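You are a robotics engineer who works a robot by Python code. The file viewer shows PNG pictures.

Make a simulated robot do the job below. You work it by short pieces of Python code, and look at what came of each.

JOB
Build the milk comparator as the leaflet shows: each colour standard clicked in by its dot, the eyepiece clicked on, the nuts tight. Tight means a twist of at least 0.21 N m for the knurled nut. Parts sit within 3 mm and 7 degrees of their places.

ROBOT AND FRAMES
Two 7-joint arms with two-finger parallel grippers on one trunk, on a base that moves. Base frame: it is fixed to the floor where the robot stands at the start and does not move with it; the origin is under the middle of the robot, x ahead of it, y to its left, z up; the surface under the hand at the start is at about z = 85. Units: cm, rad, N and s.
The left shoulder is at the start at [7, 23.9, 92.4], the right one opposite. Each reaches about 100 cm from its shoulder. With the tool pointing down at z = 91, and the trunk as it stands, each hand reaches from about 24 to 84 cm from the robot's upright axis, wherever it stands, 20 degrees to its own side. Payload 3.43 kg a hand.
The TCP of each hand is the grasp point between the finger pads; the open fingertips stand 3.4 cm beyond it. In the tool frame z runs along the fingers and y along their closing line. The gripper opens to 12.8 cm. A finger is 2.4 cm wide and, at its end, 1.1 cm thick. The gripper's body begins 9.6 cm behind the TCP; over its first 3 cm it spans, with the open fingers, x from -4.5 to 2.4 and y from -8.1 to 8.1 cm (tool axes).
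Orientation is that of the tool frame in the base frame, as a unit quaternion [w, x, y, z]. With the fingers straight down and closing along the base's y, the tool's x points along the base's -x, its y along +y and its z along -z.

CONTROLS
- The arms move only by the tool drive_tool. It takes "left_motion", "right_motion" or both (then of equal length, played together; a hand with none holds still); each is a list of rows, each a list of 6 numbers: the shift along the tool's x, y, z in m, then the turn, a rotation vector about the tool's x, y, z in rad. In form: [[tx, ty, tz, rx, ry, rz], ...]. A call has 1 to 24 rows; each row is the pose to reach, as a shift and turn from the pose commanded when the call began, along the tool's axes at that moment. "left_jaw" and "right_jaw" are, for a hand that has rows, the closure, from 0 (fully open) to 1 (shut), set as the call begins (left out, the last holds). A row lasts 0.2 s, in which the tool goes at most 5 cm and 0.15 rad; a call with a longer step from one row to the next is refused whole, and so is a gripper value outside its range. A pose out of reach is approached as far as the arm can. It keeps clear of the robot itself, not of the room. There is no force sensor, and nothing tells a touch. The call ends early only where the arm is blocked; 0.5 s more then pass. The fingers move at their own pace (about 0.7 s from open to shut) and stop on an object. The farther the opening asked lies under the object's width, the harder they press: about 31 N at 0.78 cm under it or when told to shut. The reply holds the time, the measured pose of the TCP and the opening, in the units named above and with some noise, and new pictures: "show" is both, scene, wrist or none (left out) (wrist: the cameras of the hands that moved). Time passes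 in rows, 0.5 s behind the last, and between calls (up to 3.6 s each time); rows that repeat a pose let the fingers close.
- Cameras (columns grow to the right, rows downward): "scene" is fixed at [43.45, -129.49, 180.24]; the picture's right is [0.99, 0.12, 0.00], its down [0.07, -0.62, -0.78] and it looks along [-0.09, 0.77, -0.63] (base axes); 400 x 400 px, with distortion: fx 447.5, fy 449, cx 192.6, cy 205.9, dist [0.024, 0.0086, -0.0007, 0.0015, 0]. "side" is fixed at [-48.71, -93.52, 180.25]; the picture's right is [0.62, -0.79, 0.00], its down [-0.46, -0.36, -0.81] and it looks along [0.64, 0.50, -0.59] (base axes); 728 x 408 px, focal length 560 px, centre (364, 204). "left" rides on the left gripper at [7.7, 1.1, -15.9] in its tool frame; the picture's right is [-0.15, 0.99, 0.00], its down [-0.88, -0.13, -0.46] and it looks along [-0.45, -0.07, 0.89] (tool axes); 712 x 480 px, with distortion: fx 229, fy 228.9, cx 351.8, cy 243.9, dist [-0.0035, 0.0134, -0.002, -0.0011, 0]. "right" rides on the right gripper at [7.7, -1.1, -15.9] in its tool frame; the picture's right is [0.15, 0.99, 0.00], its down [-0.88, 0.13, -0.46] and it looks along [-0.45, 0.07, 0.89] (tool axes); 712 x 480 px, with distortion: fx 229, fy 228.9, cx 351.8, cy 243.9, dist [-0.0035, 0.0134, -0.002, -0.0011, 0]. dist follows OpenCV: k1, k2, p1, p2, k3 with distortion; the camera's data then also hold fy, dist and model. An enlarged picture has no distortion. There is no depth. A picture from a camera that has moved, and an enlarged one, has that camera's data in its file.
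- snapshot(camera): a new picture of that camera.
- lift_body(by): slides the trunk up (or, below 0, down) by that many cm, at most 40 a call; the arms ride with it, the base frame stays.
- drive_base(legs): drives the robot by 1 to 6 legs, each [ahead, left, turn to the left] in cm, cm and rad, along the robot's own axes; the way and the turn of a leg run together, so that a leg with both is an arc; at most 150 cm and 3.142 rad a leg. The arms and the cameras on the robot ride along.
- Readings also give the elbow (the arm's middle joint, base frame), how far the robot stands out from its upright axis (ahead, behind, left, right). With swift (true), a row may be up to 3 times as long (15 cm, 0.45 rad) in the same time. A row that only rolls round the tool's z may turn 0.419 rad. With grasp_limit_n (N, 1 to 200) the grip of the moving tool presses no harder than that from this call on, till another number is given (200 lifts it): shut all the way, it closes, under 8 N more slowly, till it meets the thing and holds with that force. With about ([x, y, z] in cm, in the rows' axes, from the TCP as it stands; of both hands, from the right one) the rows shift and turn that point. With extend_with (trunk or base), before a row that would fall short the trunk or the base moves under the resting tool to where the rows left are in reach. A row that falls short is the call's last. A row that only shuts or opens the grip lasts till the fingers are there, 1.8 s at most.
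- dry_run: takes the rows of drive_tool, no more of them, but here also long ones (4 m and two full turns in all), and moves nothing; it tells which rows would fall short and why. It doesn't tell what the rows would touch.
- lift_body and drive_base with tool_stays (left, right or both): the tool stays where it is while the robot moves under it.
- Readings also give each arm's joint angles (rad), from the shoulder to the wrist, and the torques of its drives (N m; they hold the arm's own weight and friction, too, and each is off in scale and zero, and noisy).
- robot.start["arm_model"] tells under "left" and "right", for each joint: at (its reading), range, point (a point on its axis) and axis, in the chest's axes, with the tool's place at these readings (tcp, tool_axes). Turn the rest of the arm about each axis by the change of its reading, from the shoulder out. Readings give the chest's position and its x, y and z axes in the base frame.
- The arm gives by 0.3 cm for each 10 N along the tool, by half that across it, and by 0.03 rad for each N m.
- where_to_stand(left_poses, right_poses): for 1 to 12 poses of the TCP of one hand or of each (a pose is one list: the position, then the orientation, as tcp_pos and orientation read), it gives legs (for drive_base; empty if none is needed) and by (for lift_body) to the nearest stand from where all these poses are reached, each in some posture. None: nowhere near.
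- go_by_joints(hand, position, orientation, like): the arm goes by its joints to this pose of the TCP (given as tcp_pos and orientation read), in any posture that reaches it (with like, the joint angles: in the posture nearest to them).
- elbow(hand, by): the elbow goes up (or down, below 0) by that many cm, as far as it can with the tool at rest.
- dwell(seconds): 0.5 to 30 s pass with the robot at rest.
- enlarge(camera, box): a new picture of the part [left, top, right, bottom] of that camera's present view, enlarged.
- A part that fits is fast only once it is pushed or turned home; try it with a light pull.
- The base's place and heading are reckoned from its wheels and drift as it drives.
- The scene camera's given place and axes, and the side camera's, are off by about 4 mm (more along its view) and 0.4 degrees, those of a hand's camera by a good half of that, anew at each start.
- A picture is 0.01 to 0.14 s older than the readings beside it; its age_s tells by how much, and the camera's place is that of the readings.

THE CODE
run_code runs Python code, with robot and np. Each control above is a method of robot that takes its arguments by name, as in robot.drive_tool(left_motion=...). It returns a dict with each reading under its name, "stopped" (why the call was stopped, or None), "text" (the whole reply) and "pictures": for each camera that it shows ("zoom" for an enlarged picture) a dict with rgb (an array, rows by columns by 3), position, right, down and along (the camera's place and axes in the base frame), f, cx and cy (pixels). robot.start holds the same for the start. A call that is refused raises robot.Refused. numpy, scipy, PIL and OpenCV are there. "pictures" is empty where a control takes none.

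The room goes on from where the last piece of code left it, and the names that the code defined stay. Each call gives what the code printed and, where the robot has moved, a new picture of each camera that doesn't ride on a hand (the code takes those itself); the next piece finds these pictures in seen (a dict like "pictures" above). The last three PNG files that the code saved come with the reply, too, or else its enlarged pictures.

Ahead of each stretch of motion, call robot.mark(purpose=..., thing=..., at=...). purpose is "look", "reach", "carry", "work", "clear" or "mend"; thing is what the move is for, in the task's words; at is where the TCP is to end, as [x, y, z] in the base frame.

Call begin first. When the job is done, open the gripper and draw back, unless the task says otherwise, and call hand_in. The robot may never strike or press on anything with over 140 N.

Request:
begin()

```text
The code runs in /workdir/runs/start0.
clock: 0.0
left_tcp_pos: [52.23, 0.36, 121.97]
left_orientation: [0.0, -0.001, 1.0, 0.001]
left_gripper_width: 12.82
left_joint angles: [2.63, -0.042, -2.136, 0.764, -0.452, 2.007, -2.393]
left_joint torques: [21.46, 5.16, 3.26, -5.48, 0.2, 0.02, -0.17]
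left_elbow: [29.55, 19.41, 129.05]
right_tcp_pos: [45.07, -35.77, 117.13]
right_orientation: [-0.001, 0.0, 1.0, 0.001]
right_gripper_width: 12.8
right_joint angles: [-0.22, 2.484, 0.761, 1.421, -0.679, 1.944, -2.641]
right_joint torques: [11.9, 10.06, 6.13, -4.75, 0.0, -0.12, 0.1]
right_elbow: [17.06, -48.29, 126.34]
trunk travel left (down, up): [-40.5, 53.5]
robot x, y, heading: [-0.11, -0.35, 0.006]
stands out: [58.1, 29.9, 30.6, 57.3]
chest position: [0.31, -0.27, 92.39]
chest axes: [[1.0, 0.0, -0.003], [0.0, 1.0, 0.0014], [0.003, -0.0014, 1.0]]
at 0 s; pictures: scene, side
```

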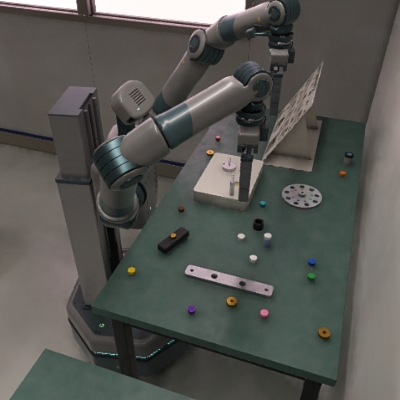

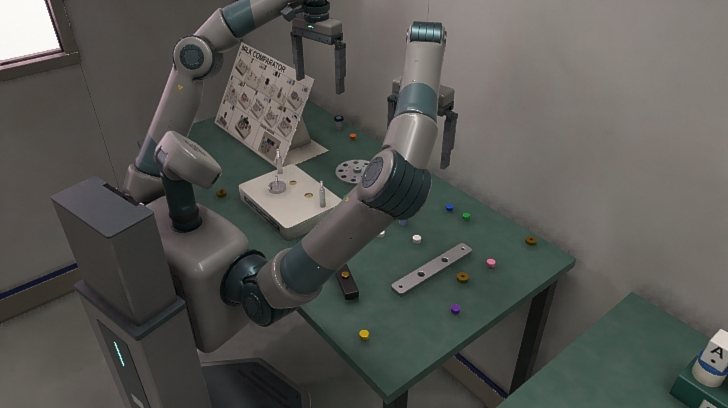

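```python
from PIL import Image
def save(p,name): Image.fromarray(np.asarray(p['rgb']).astype('uint8')).save(name)
print(robot.start.keys())
r=robot.enlarge(camera='side',box=[205,35,325,175]); save(r['pictures']['zoom'],'a.png')
print({k:v for k,v in r['pictures']['zoom'].items() if k!='rgb'}, r['pictures']['zoom']['rgb'].shape)
r=robot.snapshot(camera='left'); save(r['pictures']['left'],'b.png');L0=r['pictures']['left']
print({k:v for k,v in L0.items() if k!='rgb'})
r=robot.snapshot(camera='right'); save(r['pictures']['right'],'c.png');R0=r['pictures']['right']
print(robot.start['arm_model'])
```

```text
dict_keys(['stopped', 'text', 'clock', 'left_tcp_pos', 'left_orientation', 'left_gripper_width', 'left_joint angles', 'left_joint torques', 'left_elbow', 'right_tcp_pos', 'right_orientation', 'right_gripper_width', 'right_joint angles', 'right_joint torques', 'right_elbow', 'trunk travel left (down, up)', 'robot x, y, heading', 'stands out', 'chest position', 'chest axes', 'pictures', 'arm_model'])
{'position': array([-48.71, -93.52, 180.25]), 'right': array([ 0.616 , -0.7878,  0.    ]), 'down': array([-0.4649, -0.3635, -0.8073]), 'along': array([ 0.636 ,  0.4973, -0.5901]), 'f': 1633.4, 'cx': 652.5, 'cy': 492.5, 'age_s': 0.022} (408, 728, 3)
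{'position': array([ 44.6 ,   1.5 , 137.87]), 'right': array([ 1.446e-01,  9.895e-01, -9.000e-04]), 'down': array([ 0.8804, -0.1282,  0.4567]), 'along': array([ 0.4517, -0.0668, -0.8896]), 'f': 229.0, 'cx': 351.8, 'cy': 243.9, 'fy': 228.9, 'dist': array([-0.0035,  0.0134, -0.002 , -0.0011,  0.    ]), 'model': 'radial', 'age_s': 0.021}
{'left': {'at': [2.62986, -0.04259, -2.13558, 0.76411, -0.45134, 2.00713, -2.39372], 'range': [[-1.15192, 2.96706], [-0.40143, 2.56563], [-2.56563, 2.56563], [0.03491, 2.51327], [-2.86234, 2.86234], [-2.00713, 2.00713], [-3.00197, 3.00197]], 'point': [[6.72, 16.46, 0.03], [6.72, 24.08, 0.02], [12.98, 23.55, 11.24], [29.04, 19.55, 36.46], [36.21, 14.83, 43.73], [51.38, 0.78, 53.55], [51.42, 0.76, 48.05]], 'axis': [[0.0, -1.0, 0.0014], [-0.8734, 0.0007, 0.487], [-0.4866, 0.0413, -0.8726], [0.7488, 0.5342, -0.3922], [-0.6627, 0.614, -0.4288], [0.679, 0.7342, 0.002], [-0.0064, 0.0032, 1.0]], 'slides': [False, False, False, False, False, False, False], 'tcp': [51.53, 0.7, 29.95], 'tool_axes': [[-1.0, -0.0016, -0.0064], [-0.0015, 1.0, -0.0032], [0.0064, -0.0032, -1.0]]}, 'right': {'at': [-0.22078, 2.48273, 0.76061, 1.42035, -0.67911, 1.94377, -2.64138], 'range': [[-1.15192, 2.96706], [-0.40143, 2.56563], [-2.56563, 2.56563], [0.03491, 2.51327], [-2.86234, 2.86234], [-2.00713, 2.00713], [-3.00197, 3.00197]], 'point': [[6.72, -16.2, 0.08], [6.72, -23.81, 0.09], [8.92, -31.66, 10.02], [16.65, -48.21, 34.04], [25.59, -45.62, 40.37], [44.24, -35.38, 48.78], [44.27, -35.39, 43.28]], 'axis': [[0.0, -1.0, 0.0014], [-0.9764, 0.0003, 0.216], [0.1708, -0.611, 0.773], [-0.5772, 0.5737, 0.5811], [0.8151, 0.4477, 0.3677], [-0.4801, 0.8772, -0.0038], [0.005, -0.0016, -1.0]], 'slides': [False, False, False, False, False, False, False], 'tcp': [44.36, -35.41, 25.18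], 'tool_axes': [[-1.0, -0.0005, -0.005], [-0.0005, 1.0, -0.0016], [0.005, -0.0016, -1.0]]}}
at 0 s; pictures: a.png, b.png, c.png
```

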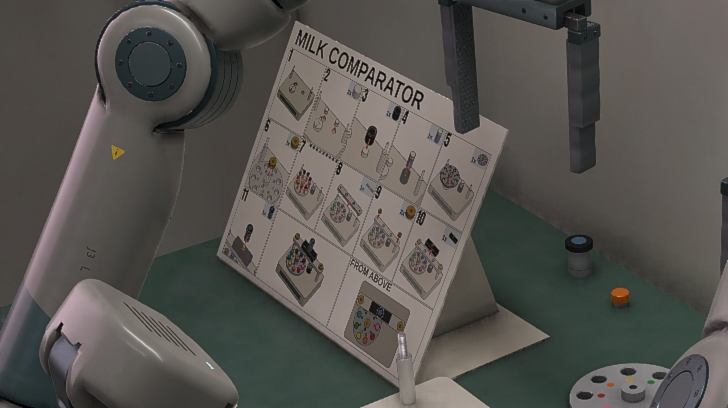

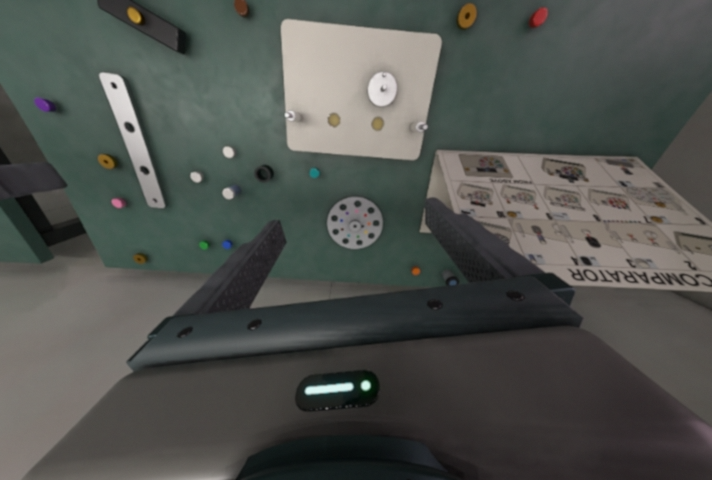

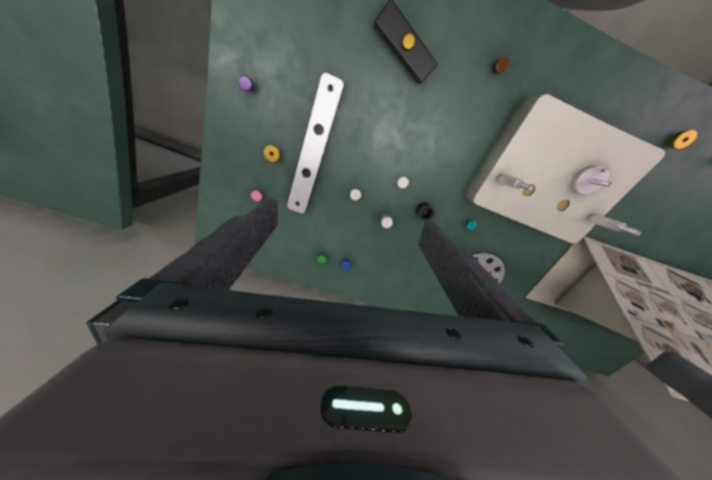

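```python
def zoom(cam,box,name=None):
    r=robot.enlarge(camera=cam,box=box); p=r['pictures']['zoom']
    if name: save(p,name)
    return p
z=zoom('side',[228,48,308,100],'a.png'); print(z['f'],z['rgb'].shape)
z=zoom('side',[220,75,308,125],'b.png'); print(z['f'])
z=zoom('side',[214,105,302,160],'c.png'); print(z['f'])
```

```text
4397.7 (408, 728, 3)
4573.6
4157.8
at 0 s; pictures: a.png, b.png, c.png
```

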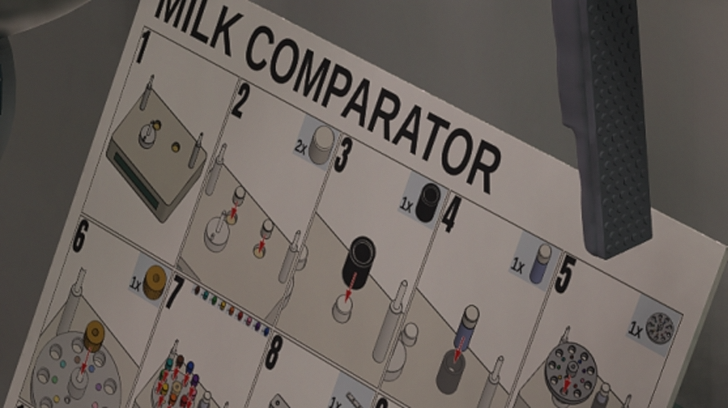

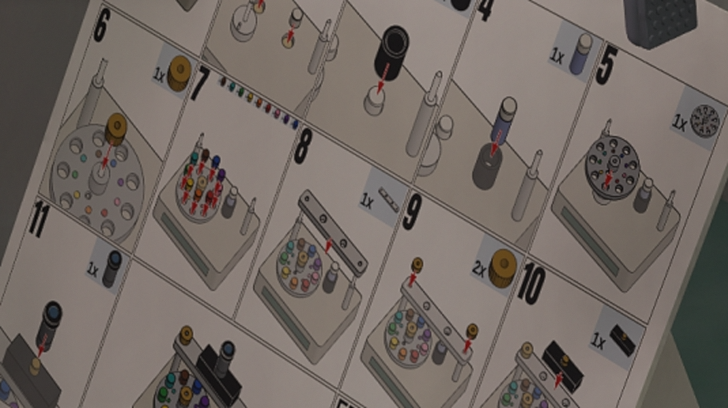

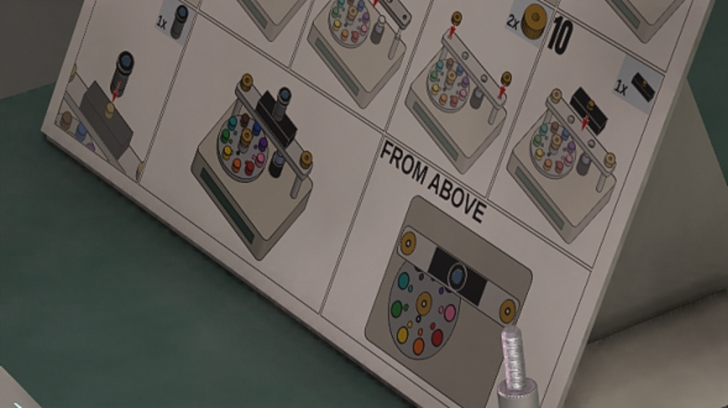

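```python
import cv2
def mosaic(cam, box, s=6):
    # compose 6x zooms over a box of the camera's view
    W,H={'side':(728,408),'scene':(400,400),'left':(712,480),'right':(712,480)}[cam]
    return None
def rot180(p,name): Image.fromarray(np.asarray(p['rgb'])[::-1,::-1].astype('uint8')).save(name)
z=zoom('left',[440,140,600,248]); rot180(z,'a.png')
z=zoom('left',[540,145,712,260]); rot180(z,'b.png')
z=zoom('left',[490,190,650,298]); rot180(z,'c.png')
```

```text
at 0 s; pictures: a.png, b.png, c.png
```

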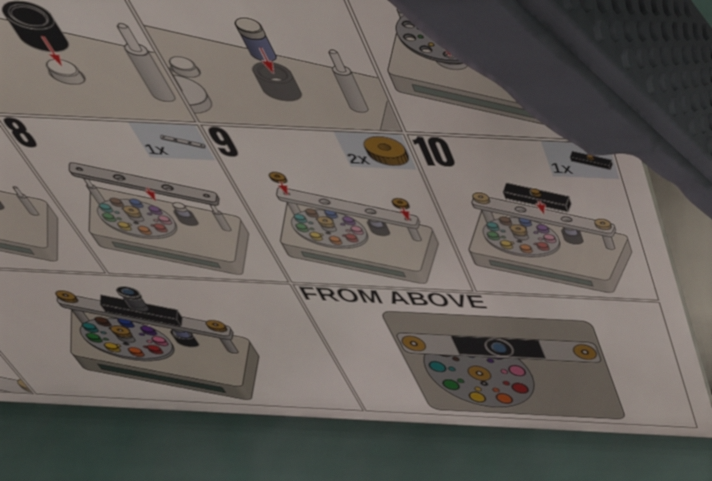

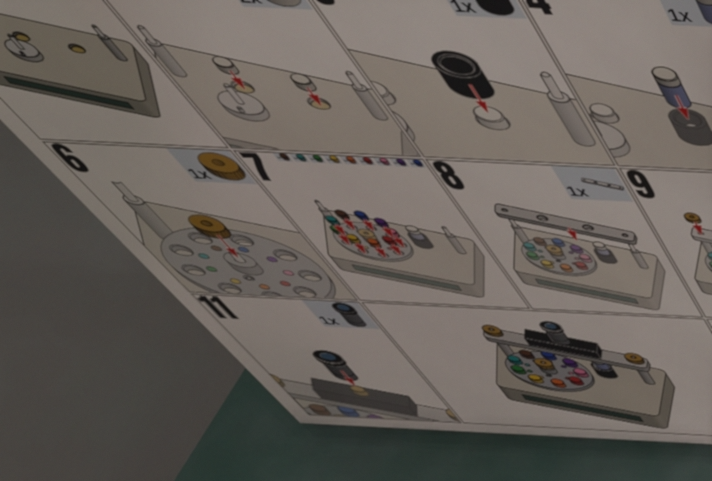

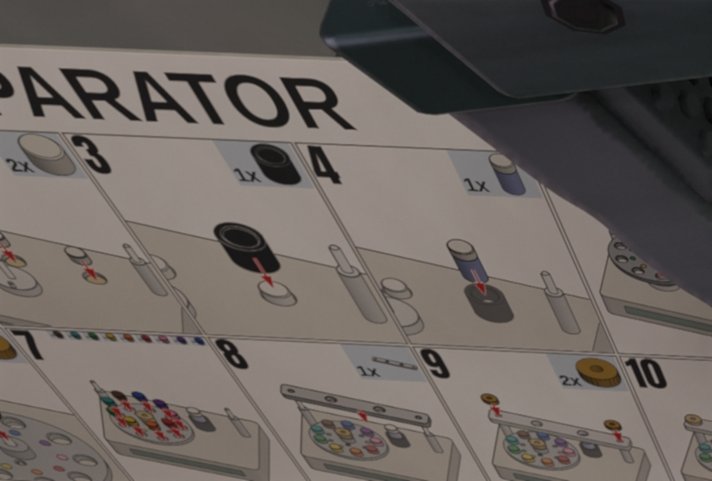

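```python
z=zoom('left',[270,10,450,170],'a.png')
z=zoom('left',[296,182,415,262],'b.png')
z=zoom('scene',[190,140,270,220],'c.png')
```

```text
at 0 s; pictures: a.png, b.png, c.png
```

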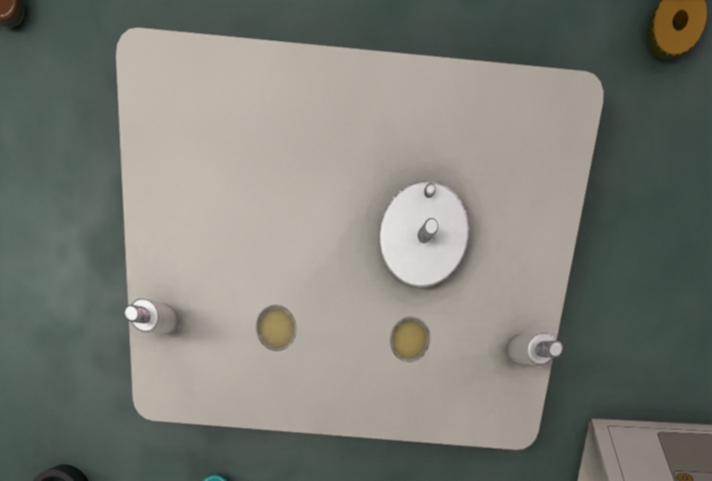

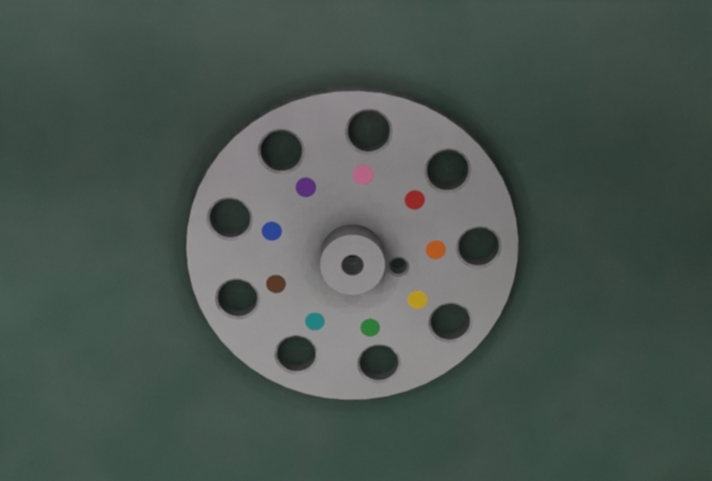

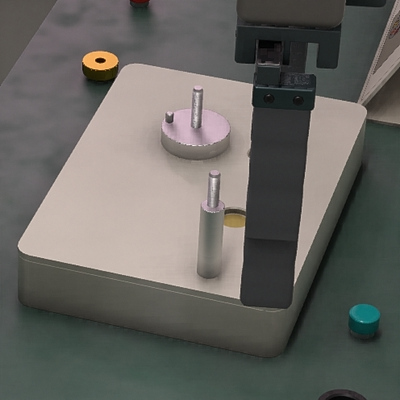

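```python
z=zoom('scene',[225,205,292,272],'a.png')
z=zoom('scene',[175,255,285,335],'b.png')
z=zoom('scene',[145,195,212,262],'c.png')
```

```text
at 0 s; pictures: a.png, b.png, c.png
```

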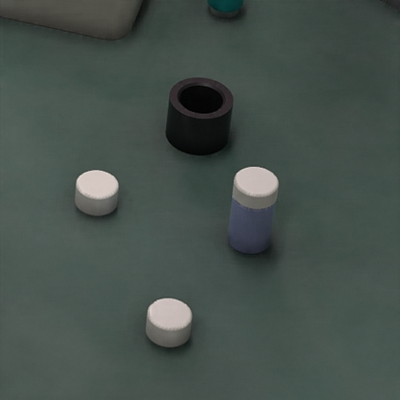

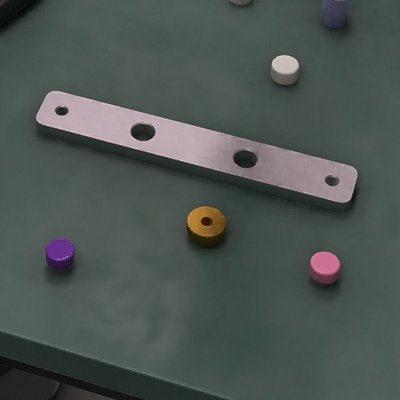

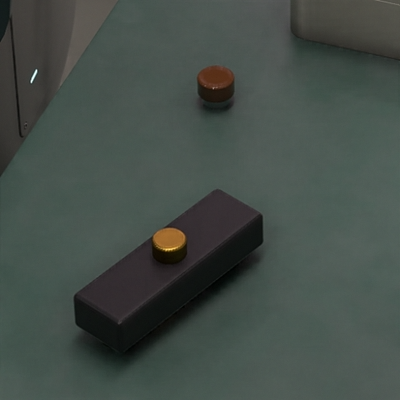

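```python
z=zoom('scene',[280,145,360,215],'a.png')
z=zoom('right',[335,160,455,240],'b.png')
z=zoom('right',[230,60,370,225],'c.png')
```

```text
at 0 s; pictures: a.png, b.png, c.png
```

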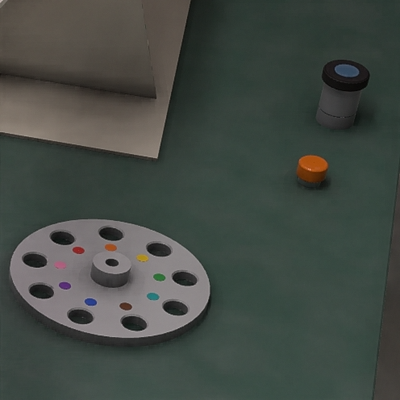

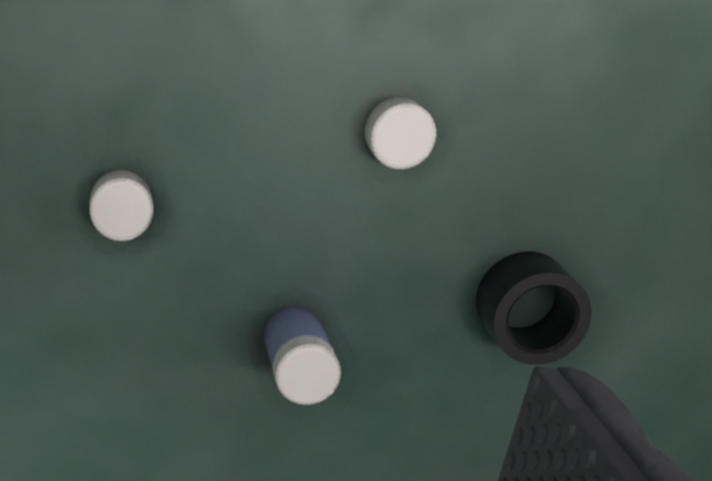

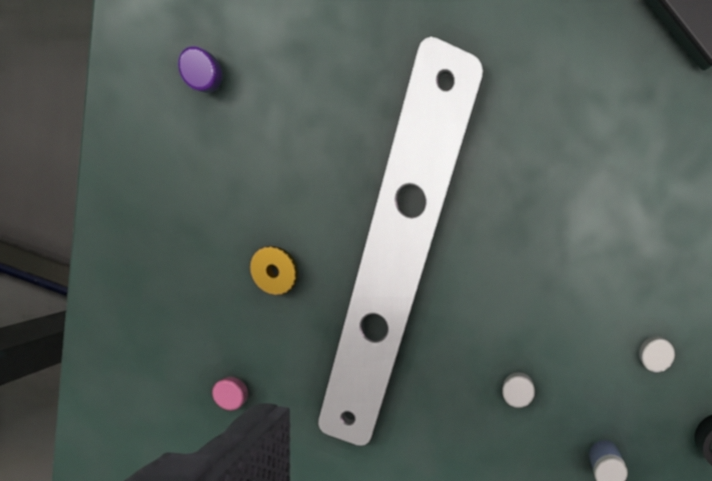

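```python
def ray(p,u,v):
    f=p['f']; fy=p.get('fy',f)
    x=(u-p['cx'])/f; y=(v-p['cy'])/fy
    if p.get('dist') is not None:
        K=np.array([[f,0,p['cx']],[0,fy,p['cy']],[0,0,1.]])
        x,y=cv2.undistortPoints(np.array([[[u,v]]],float),K,np.array(p['dist'],float))[0,0]
    d=np.array(p['along'])+x*np.array(p['right'])+y*np.array(p['down'])
    return np.array(p['position'],float),d/np.linalg.norm(d)
def onz(p,u,v,z):
    o,d=ray(p,u,v); return o+d*(z-o[2])/d[2]
def proj(p,P):
    P=np.atleast_2d(np.array(P,float))-np.array(p['position'])
    c=np.stack([P@p['right'],P@p['down'],P@p['along']],1)
    x=c[:,0]/c[:,2]; y=c[:,1]/c[:,2]
    if p.get('dist') is not None:
        k1,k2,p1,p2,k3=p['dist']; r2=x*x+y*y; k=1+k1*r2+k2*r2*r2+k3*r2**3
        x,y=x*k+2*p1*x*y+p2*(r2+2*x*x), y*k+p1*(r2+2*y*y)+2*p2*x*y
    return np.stack([p['cx']+p['f']*x,p['cy']+p.get('fy',p['f'])*y],1)
def tri(rays):
    A=np.zeros((3,3));b=np.zeros(3)
    for o,d in rays:
        M=np.eye(3)-np.outer(d,d);A+=M;b+=M@o
    X=np.linalg.solve(A,b)
    return X,[round(float(np.linalg.norm(np.cross(X-o,d))),3) for o,d in rays]
def up(p,name,s=2,flip=False,crop=None):
    a=np.asarray(p['rgb']).astype('uint8')
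    if crop: a=a[crop[1]:crop[3],crop[0]:crop[2]]
    if flip: a=a[::-1,::-1]
    Image.fromarray(a).resize((int(a.shape[1]*s),int(a.shape[0]*s)),Image.LANCZOS).save(name)
z=zoom('left',[445,140,564,220]); up(z,'a.png',2,True)
z=zoom('left',[540,145,659,225]); up(z,'b.png',2,True)
z=zoom('left',[590,195,709,275]); up(z,'c.png',2,True)
```

```text
at 0 s; pictures: a.png, b.png, c.png
```

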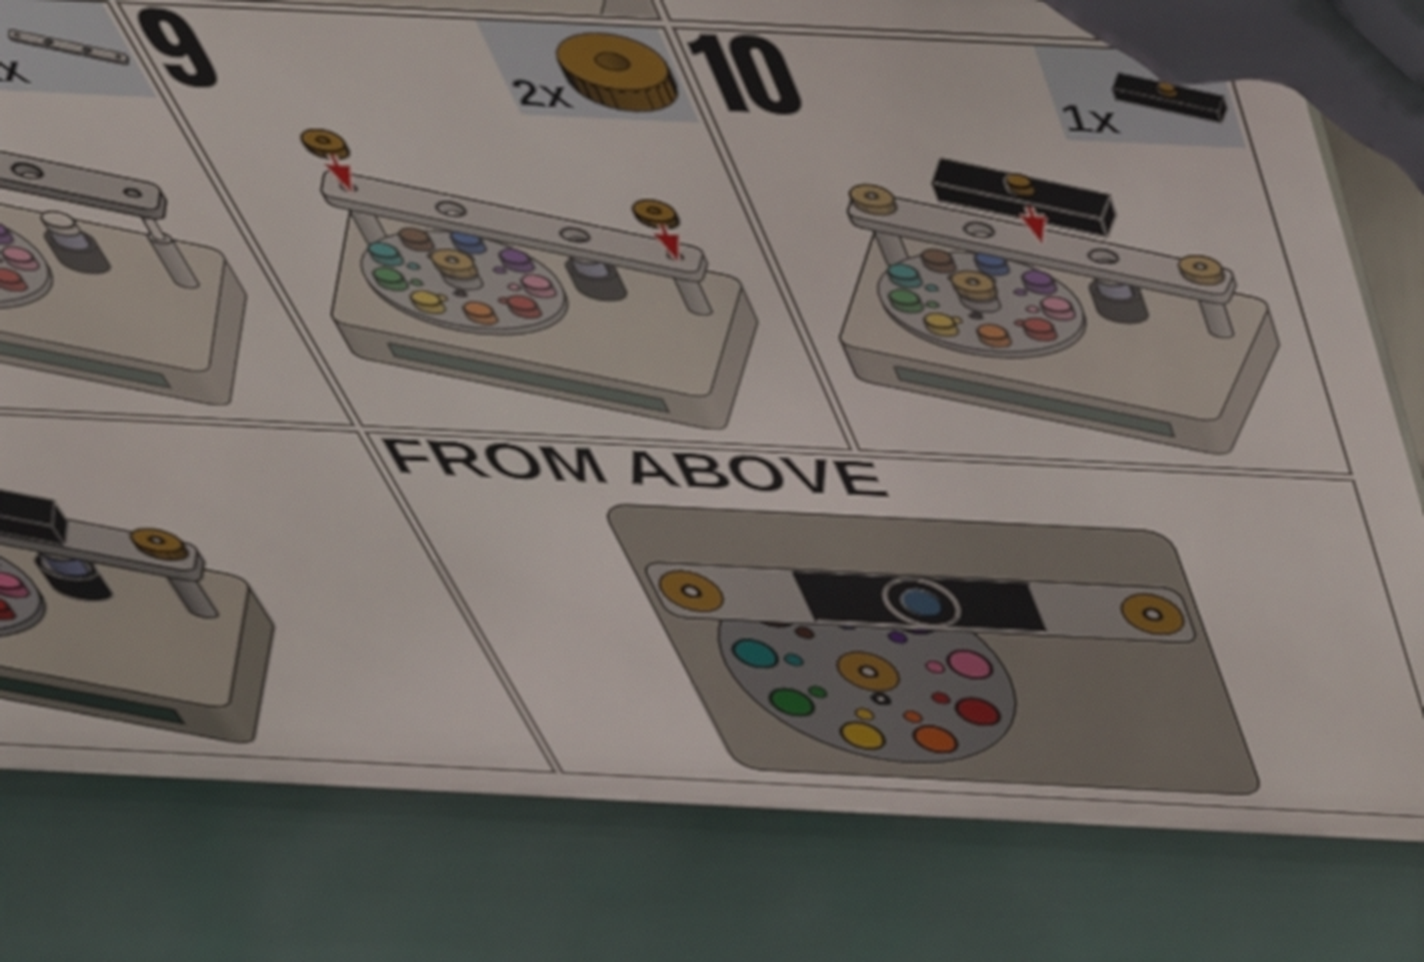

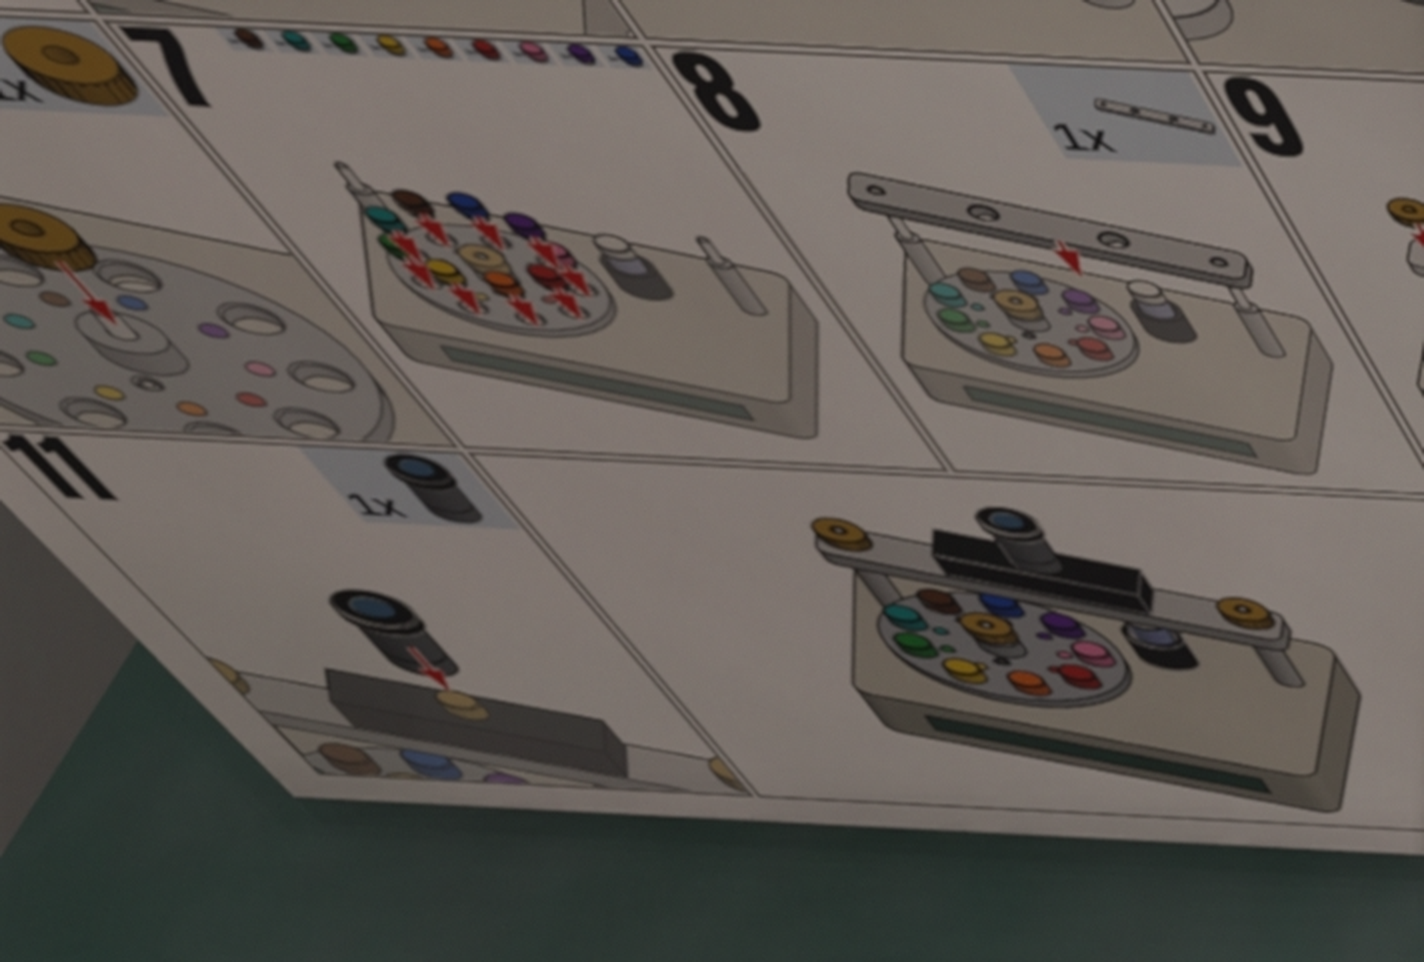

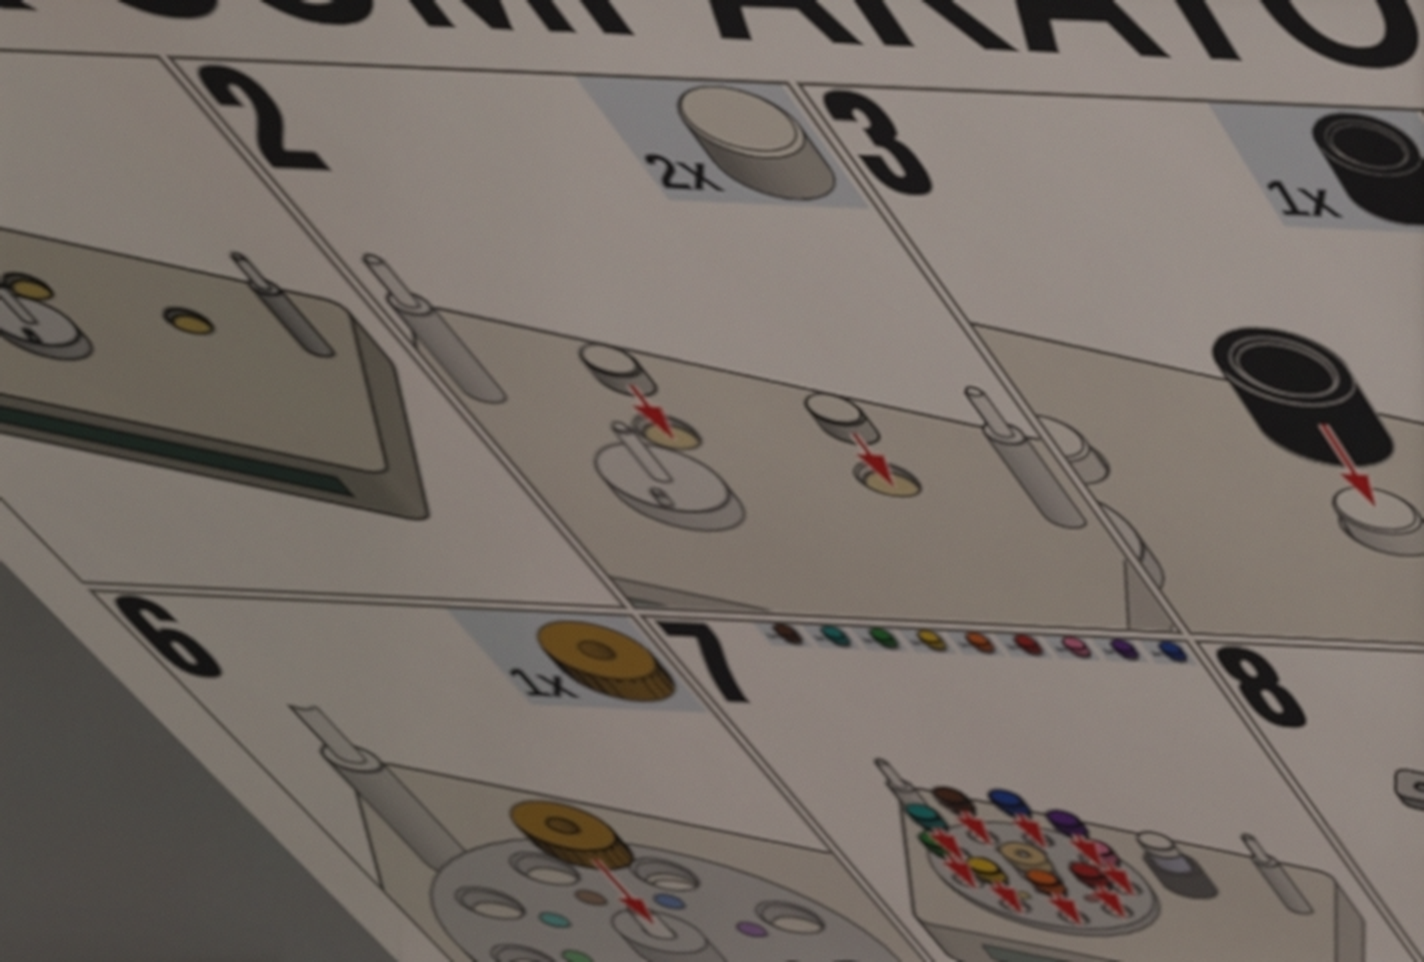

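```python
S0=robot.snapshot(camera='scene')['pictures']['scene']; D0=robot.snapshot(camera='side')['pictures']['side']
obs={
'purple':dict(L=(44,104),R=(245,83),S=(191.5,308),D=(455,307.5)),
'nutA':dict(L=(106,161),R=(271,153),S=(231.5,300),D=(463,276)),
'pink':dict(L=(119,203),R=(256,196),S=(264.5,312.5),D=(491,262)),
'nutB':dict(L=(140,258),S=(324,332),D=(531,239.5)),
'green':dict(L=(204,245),R=(321,259),S=(311.5,275),D=(466,215)),
'blue':dict(L=(227,244),R=(346,264),S=(311.5,261),D=(449.5,206.5)),
'white1':dict(L=(196,177),R=(355.5,195),S=(253.3,257.5),D=(417,237.5)),
'white2':dict(L=(229,152),R=(403,182.5),S=(241.3,236)),
'tube':dict(L=(229,193.5),R=(387,222),S=(268,235.7)),
'sleeve':dict(L=(264,172),R=(425,212),S=(258.7,221.3)),
'teal':dict(L=(314,173),R=(472,225),S=(263,202.5)),
'brown':dict(L=(241,7),R=(502,64),S=(181,208)),
'nutC':dict(L=(467,15),R=(685,139),S=(210,152.5),D=(221,192)),
'red':dict(L=(540,16),S=(218,138)),
'orange':dict(L=(416,271.5),S=(342.5,173),D=(353,135)),
'eye':dict(L=(452,281),S=(349,154),D=(339,118)),
'yellow':dict(S=(131.5,270),D=(364,333.5)),
'boss':dict(L=(135,15),R=(408.5,41),S=(173.3,235),D=(345,273)),
}
C0=dict(L=L0,R=R0,S=S0,D=D0)
P={}
for k,o in obs.items():
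    X,e=tri([ray(C0[c],*uv) for c,uv in o.items()]); P[k]=X; print(k,X.round(2),e)
for k,uv in dict(disc=(355.5,226),spindle=(384,88),postL=(424,128),postR=(287,114),holeL=(377.5,124),holeR=(334,120)).items():
    print(k,[onz(L0,*uv,z).round(1) for z in (85,88,92)])
```

```text
purple [ 34.01 -55.31  85.96] [0.363, 0.242, 0.476, 0.335]
nutA [ 44.39 -51.36  85.74] [0.34, 0.111, 0.346, 0.26]
pink [ 53.17 -54.43  85.77] [0.329, 0.239, 0.281, 0.321]
nutB [ 67.79 -58.4   85.46] [0.343, 0.321, 0.297]
green [ 66.32 -39.85  85.84] [0.359, 0.169, 0.327, 0.32]
blue [ 66.95 -33.99  85.66] [0.378, 0.246, 0.364, 0.265]
white1 [ 50.03 -34.28  85.42] [0.377, 0.159, 0.448, 0.299]
white2 [ 46.11 -25.13  85.01] [0.412, 0.328, 0.416]
tube [ 54.13 -27.09  87.74] [0.371, 0.312, 0.345]
sleeve [ 51.26 -18.86  85.96] [0.584, 0.132, 0.483]
teal [52.85 -7.93 85.57] [0.402, 0.521, 0.508]
brown [ 25.34 -14.03  85.57] [0.344, 0.447, 0.685]
nutC [31.86 22.92 85.41] [0.55, 0.54, 1.129, 0.328]
red [33.96 35.71 83.86] [0.771, 0.771]
orange [82.61 13.86 85.13] [0.137, 0.413, 0.49]
eye [85.57 22.81 87.69] [0.366, 0.186, 0.393]
yellow [ 15.69 -43.35  85.28] [0.343, 0.343]
boss [ 25.38 -30.05  88.21] [0.341, 0.251, 0.738, 0.448]
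disc [array([66.6, -0.8, 85. ]), array([65.4, -0.7, 88. ]), array([63.7, -0.5, 92. ])]
spindle [array([39.1,  8.5, 85. ]), array([39.4,  8.1, 88. ]), array([39.8,  7.6, 92. ])]
postL [array([47.1, 16.1, 85. ]), array([47. , 15.3, 88. ]), array([46.8, 14.2, 92. ])]
postR [array([ 40.6, -11.1,  85. ]), array([ 40.9, -10.4,  88. ]), array([41.2, -9.4, 92. ])]
holeL [array([45. ,  6.7, 85. ]), array([45. ,  6.4, 88. ]), array([44.9,  6. , 92. ])]
holeR [array([43. , -1.9, 85. ]), array([43.1, -1.8, 88. ]), array([43.2, -1.5, 92. ])]
at 0 s; pictures: none, as the robot has not moved
```

```python
SZ={'side':(728,408),'scene':(400,400),'left':(712,480),'right':(712,480)}
def zoom_at(cam,base,X,s=6):
    W,H=SZ[cam]; u,v=proj(base,X)[0]
    w,h=W/s,H/s
    l=min(max(u-w/2,0),W-w); t=min(max(v-h/2,0),H-h)
    return zoom(cam,[float(l),float(t),float(l+w),float(t+h)])
def crop_at(p,X,half,out=240):
    u,v=proj(p,X)[0]
    s=out/(2*half)
    M=np.array([[s,0,out/2-s*u],[0,s,out/2-s*v]])
    return cv2.warpAffine(np.asarray(p['rgb']).astype('uint8'),M,(out,out),flags=cv2.INTER_CUBIC)
def sheet(ims,cols,name,labels=None):
    h,w=ims[0].shape[:2]; rows=(len(ims)+cols-1)//cols
    A=np.zeros((rows*h,cols*w,3),'uint8')
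    for i,a in enumerate(ims):
        a=np.ascontiguousarray(a).copy()
        if labels: cv2.putText(a,labels[i],(3,14),cv2.FONT_HERSHEY_SIMPLEX,0.45,(255,255,0),1)
        A[i//cols*h:i//cols*h+h,i%cols*w:i%cols*w+w]=a
    Image.fromarray(A).save(name)
CN=dict(L='left',R='right',S='scene',D='side')
Z0={}
for k,o in obs.items():
    for c in o: Z0[k,c]=zoom_at(CN[c],C0[c],onz(C0[c],*o[c],P[k][2]))
ks=[k for k in obs if 'S' in obs[k]]
sheet([np.clip(crop_at(Z0[k,'S'],onz(S0,*obs[k]['S'],P[k][2])-[0,0,0.6],55)*1.5,0,255).astype('uint8') for k in ks],6,'a.png',ks)
ks=[k for k in obs if 'D' in obs[k]]
sheet([np.clip(crop_at(Z0[k,'D'],onz(D0,*obs[k]['D'],P[k][2])-[0,0,0.6],55)*1.5,0,255).astype('uint8') for k in ks],6,'b.png',ks)
ks=[k for k in obs if 'L' in obs[k]]
sheet([np.clip(crop_at(Z0[k,'L'],onz(L0,*obs[k]['L'],P[k][2]),75)*1.3,0,255).astype('uint8') for k in ks],6,'c.png',ks)
print(Z0['teal','S']['f'],Z0['teal','L']['f'],Z0['pink','D']['f'])
```

```text
2695.8 1376.5 3361.1
at 0 s; pictures: a.png, b.png, c.png
```

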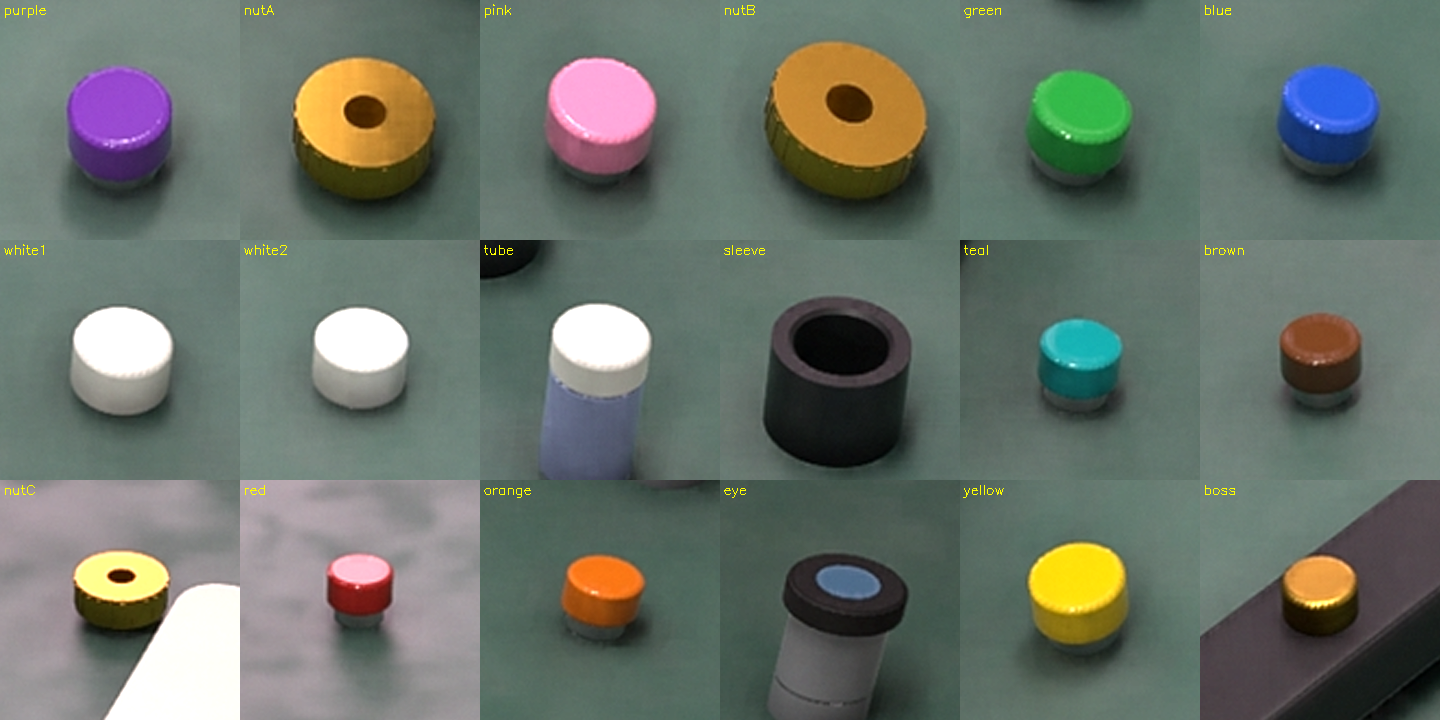

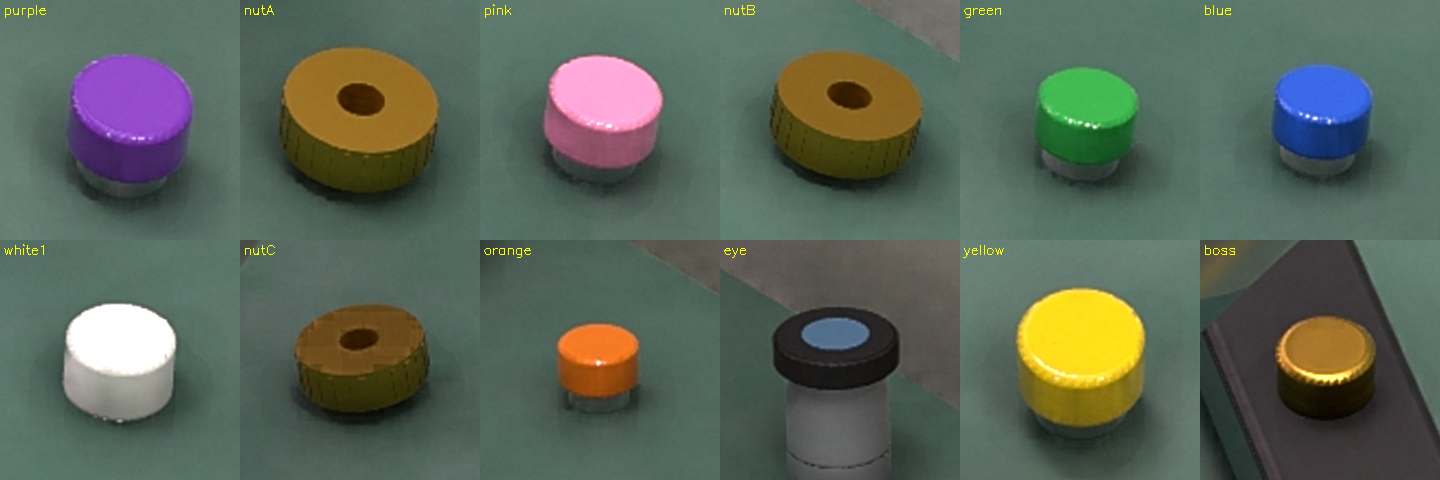

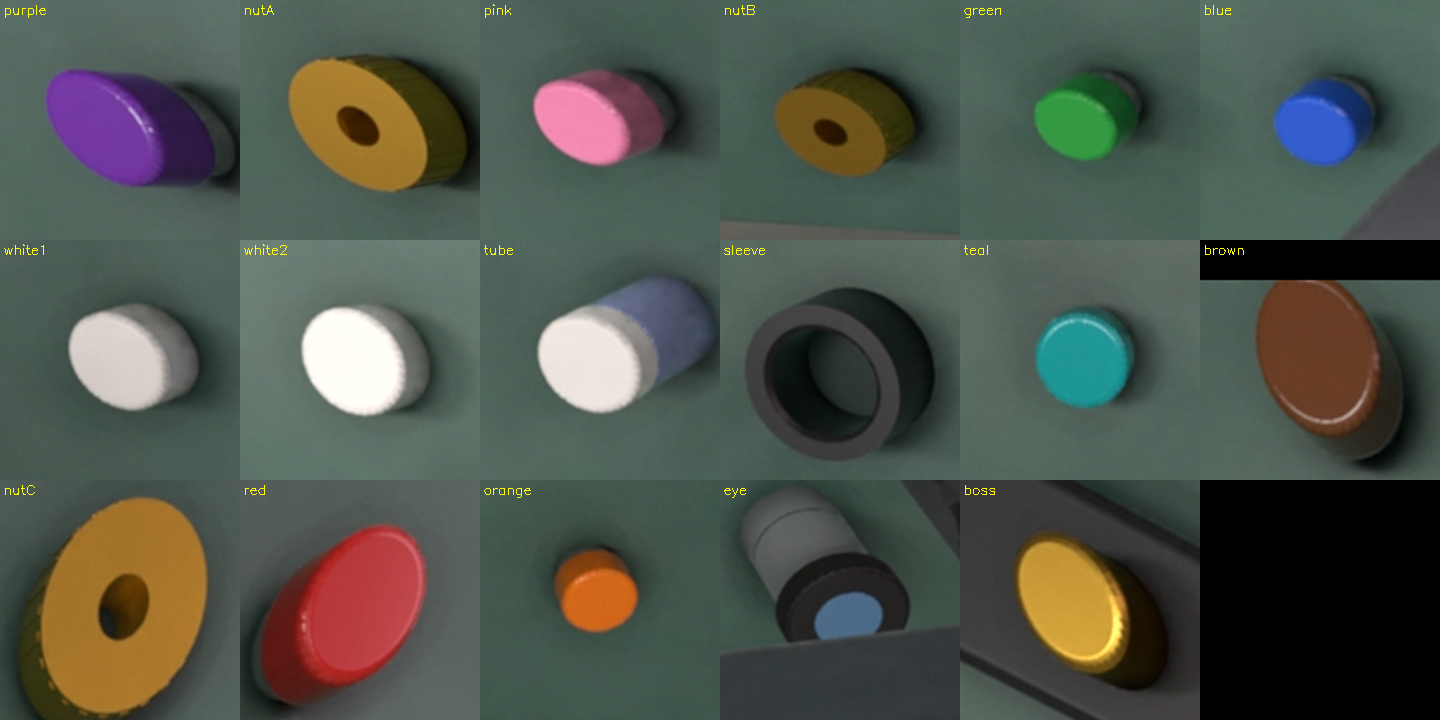

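```python
rs=[robot.snapshot(camera='left') for i in range(8)]
print(rs[0].keys()); print(rs[0]['text'])
for r in rs:
    p=r['pictures']['left']; print(p['position'],p['along'],r.get('left_tcp_pos'),r.get('left_orientation'),r.get('left_joint torques'))
for k in ['purple','teal','nutC']: print({a:b for a,b in Z0[k,'L'].items() if a!='rgb'})
import os; print(os.listdir('.'))
```

```text
dict_keys(['stopped', 'text', 'taken', 'pictures'])
taken
[ 44.6    1.5  137.87] [ 0.4517 -0.0668 -0.8896] None None None
[ 44.6    1.5  137.87] [ 0.4517 -0.0668 -0.8896] None None None
[ 44.6    1.5  137.87] [ 0.4517 -0.0668 -0.8896] None None None
[ 44.6    1.5  137.87] [ 0.4517 -0.0668 -0.8896] None None None
[ 44.6    1.5  137.87] [ 0.4517 -0.0668 -0.8896] None None None
[ 44.6    1.5  137.87] [ 0.4517 -0.0668 -0.8896] None None None
[ 44.6    1.5  137.87] [ 0.4517 -0.0668 -0.8896] None None None
[ 44.6    1.5  137.87] [ 0.4517 -0.0668 -0.8896] None None None
{'position': array([ 44.6 ,   1.5 , 137.87]), 'right': array([ 1.446e-01,  9.895e-01, -9.000e-04]), 'down': array([ 0.8804, -0.1282,  0.4567]), 'along': array([ 0.4517, -0.0668, -0.8896]), 'f': 1363.7, 'cx': 2010.3, 'cy': 1035.3, 'age_s': 0.021}
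{'position': array([ 44.6 ,   1.5 , 137.87]), 'right': array([ 1.446e-01,  9.895e-01, -9.000e-04]), 'down': array([ 0.8804, -0.1282,  0.4567]), 'along': array([ 0.4517, -0.0668, -0.8896]), 'f': 1376.5, 'cx': 582.6, 'cy': 665.5, 'age_s': 0.021}
{'position': array([ 44.6 ,   1.5 , 137.87]), 'right': array([ 1.446e-01,  9.895e-01, -9.000e-04]), 'down': array([ 0.8804, -0.1282,  0.4567]), 'along': array([ 0.4517, -0.0668, -0.8896]), 'f': 1389.8, 'cx': -335.4, 'cy': 1456.9, 'age_s': 0.021}
['now.json', '.link', '.new', 'a.png', '.mark', 'c.png', '.shown', 'printed.txt', 'pics', 'b.png']
at 0 s; pictures: none, as the robot has not moved
```

```python
from scipy.optimize import least_squares
from scipy.spatial.transform import Rotation as Rot
from scipy import ndimage as ndi
def corr(p,c):
    # c: 6-vector, shift (cm) and turn (rad) in the camera's own axes
    q=dict(p); M=np.stack([p['right'],p['down'],p['along']],1).astype(float)
    U,_,Vt=np.linalg.svd(M); M=U@Vt
    q['position']=np.array(p['position'])+M@c[:3]; M=M@Rot.from_rotvec(c[3:6]).as_matrix()
    q['right'],q['down'],q['along']=M.T; return q
TH=np.linspace(0,2*np.pi,72,endpoint=False)
def circ(c,r,th=TH): return np.array(c,float)+r*np.stack([np.cos(th),np.sin(th),0*th],1)
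def cyl(top,r,h,fil=0.12,fb=None):
    top=np.array(top,float); pts=[]
    fb=fil if fb is None else fb
    for a in (0,np.pi/6,np.pi/3,np.pi/2):
        pts.append(circ(top-[0,0,fil*(1-np.sin(a))],r-fil*(1-np.cos(a))))
        pts.append(circ(top-[0,0,h-fb*(1-np.sin(a))],r-fb*(1-np.cos(a))))
    return np.concatenate(pts)
DIRS=np.stack([np.cos(TH[::3]),np.sin(TH[::3])],1)
def seg_support(p,seed,kind,half=110):
    a=np.asarray(p['rgb']).astype(np.float32); u,v=int(seed[0]),int(seed[1])
    x0,y0=max(u-half,0),max(v-half,0); a=a[y0:v+half,x0:u+half]
    a=cv2.GaussianBlur(a,(0,0),0.6)
    S=3; a=cv2.resize(a,None,fx=S,fy=S,interpolation=cv2.INTER_CUBIC)
    bg=np.median(np.concatenate([a[0],a[-1],a[:,0],a[:,-1]]),0)
    ch=lambda x:x/(x.sum(-1,keepdims=True)+8)
    su,sv=int((u-x0+.5)*S),int((v-y0+.5)*S)
    if kind=='col':
        d=ch(a)-ch(bg); fg=d[sv-6:sv+6,su-6:su+6].mean((0,1)); sc=d@fg/(fg@fg); m=sc>0.5
    elif kind=='nut':
        d=(a[...,0]-a[...,2])/(a.sum(-1)+8); b=(bg[0]-bg[2])/(bg.sum()+8); m=d>b+0.17
    elif kind=='white':
        m=a[...,0]>bg[0]*1.3
    lab,n=ndi.label(ndi.binary_opening(m,iterations=2)); m=ndi.binary_fill_holes(lab>0); lab,n=ndi.label(m)
    m=lab==lab[sv,su]
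    ys,xs=np.nonzero(m^ndi.binary_erosion(m)); pts=np.stack([(xs+.5)/S-.5+x0,(ys+.5)/S-.5+y0],1)
    return (pts@DIRS.T).max(0)+0.5/S,pts
STD=['purple','pink','green','blue','teal','brown','red','orange','yellow']
kind={k:'col' for k in STD}; kind.update(nutA='nut',nutB='nut',nutC='nut',white1='white',white2='white')
SUP={};ims=[];labs=[]
for k in kind:
    for c in obs[k]:
        if (k,c) in [('brown','L'),('nutC','S')]: continue
        p=Z0[k,c]; X=onz(C0[c],*obs[k][c],P[k][2]); s=proj(p,X)[0]
        SUP[k,c],pts=seg_support(p,s,kind[k])
        q=dict(p); a=p['rgb'].copy()
        for x,y in pts[::8]: a[int(round(y)),int(round(x))]=(255,0,0)
        q['rgb']=a; ims.append(crop_at(q,X-[0,0,.5],70,160)); labs.append(k+c)
sheet(ims,9,'a.png',labs)
```

```text
at 0 s; pictures: a.png
```

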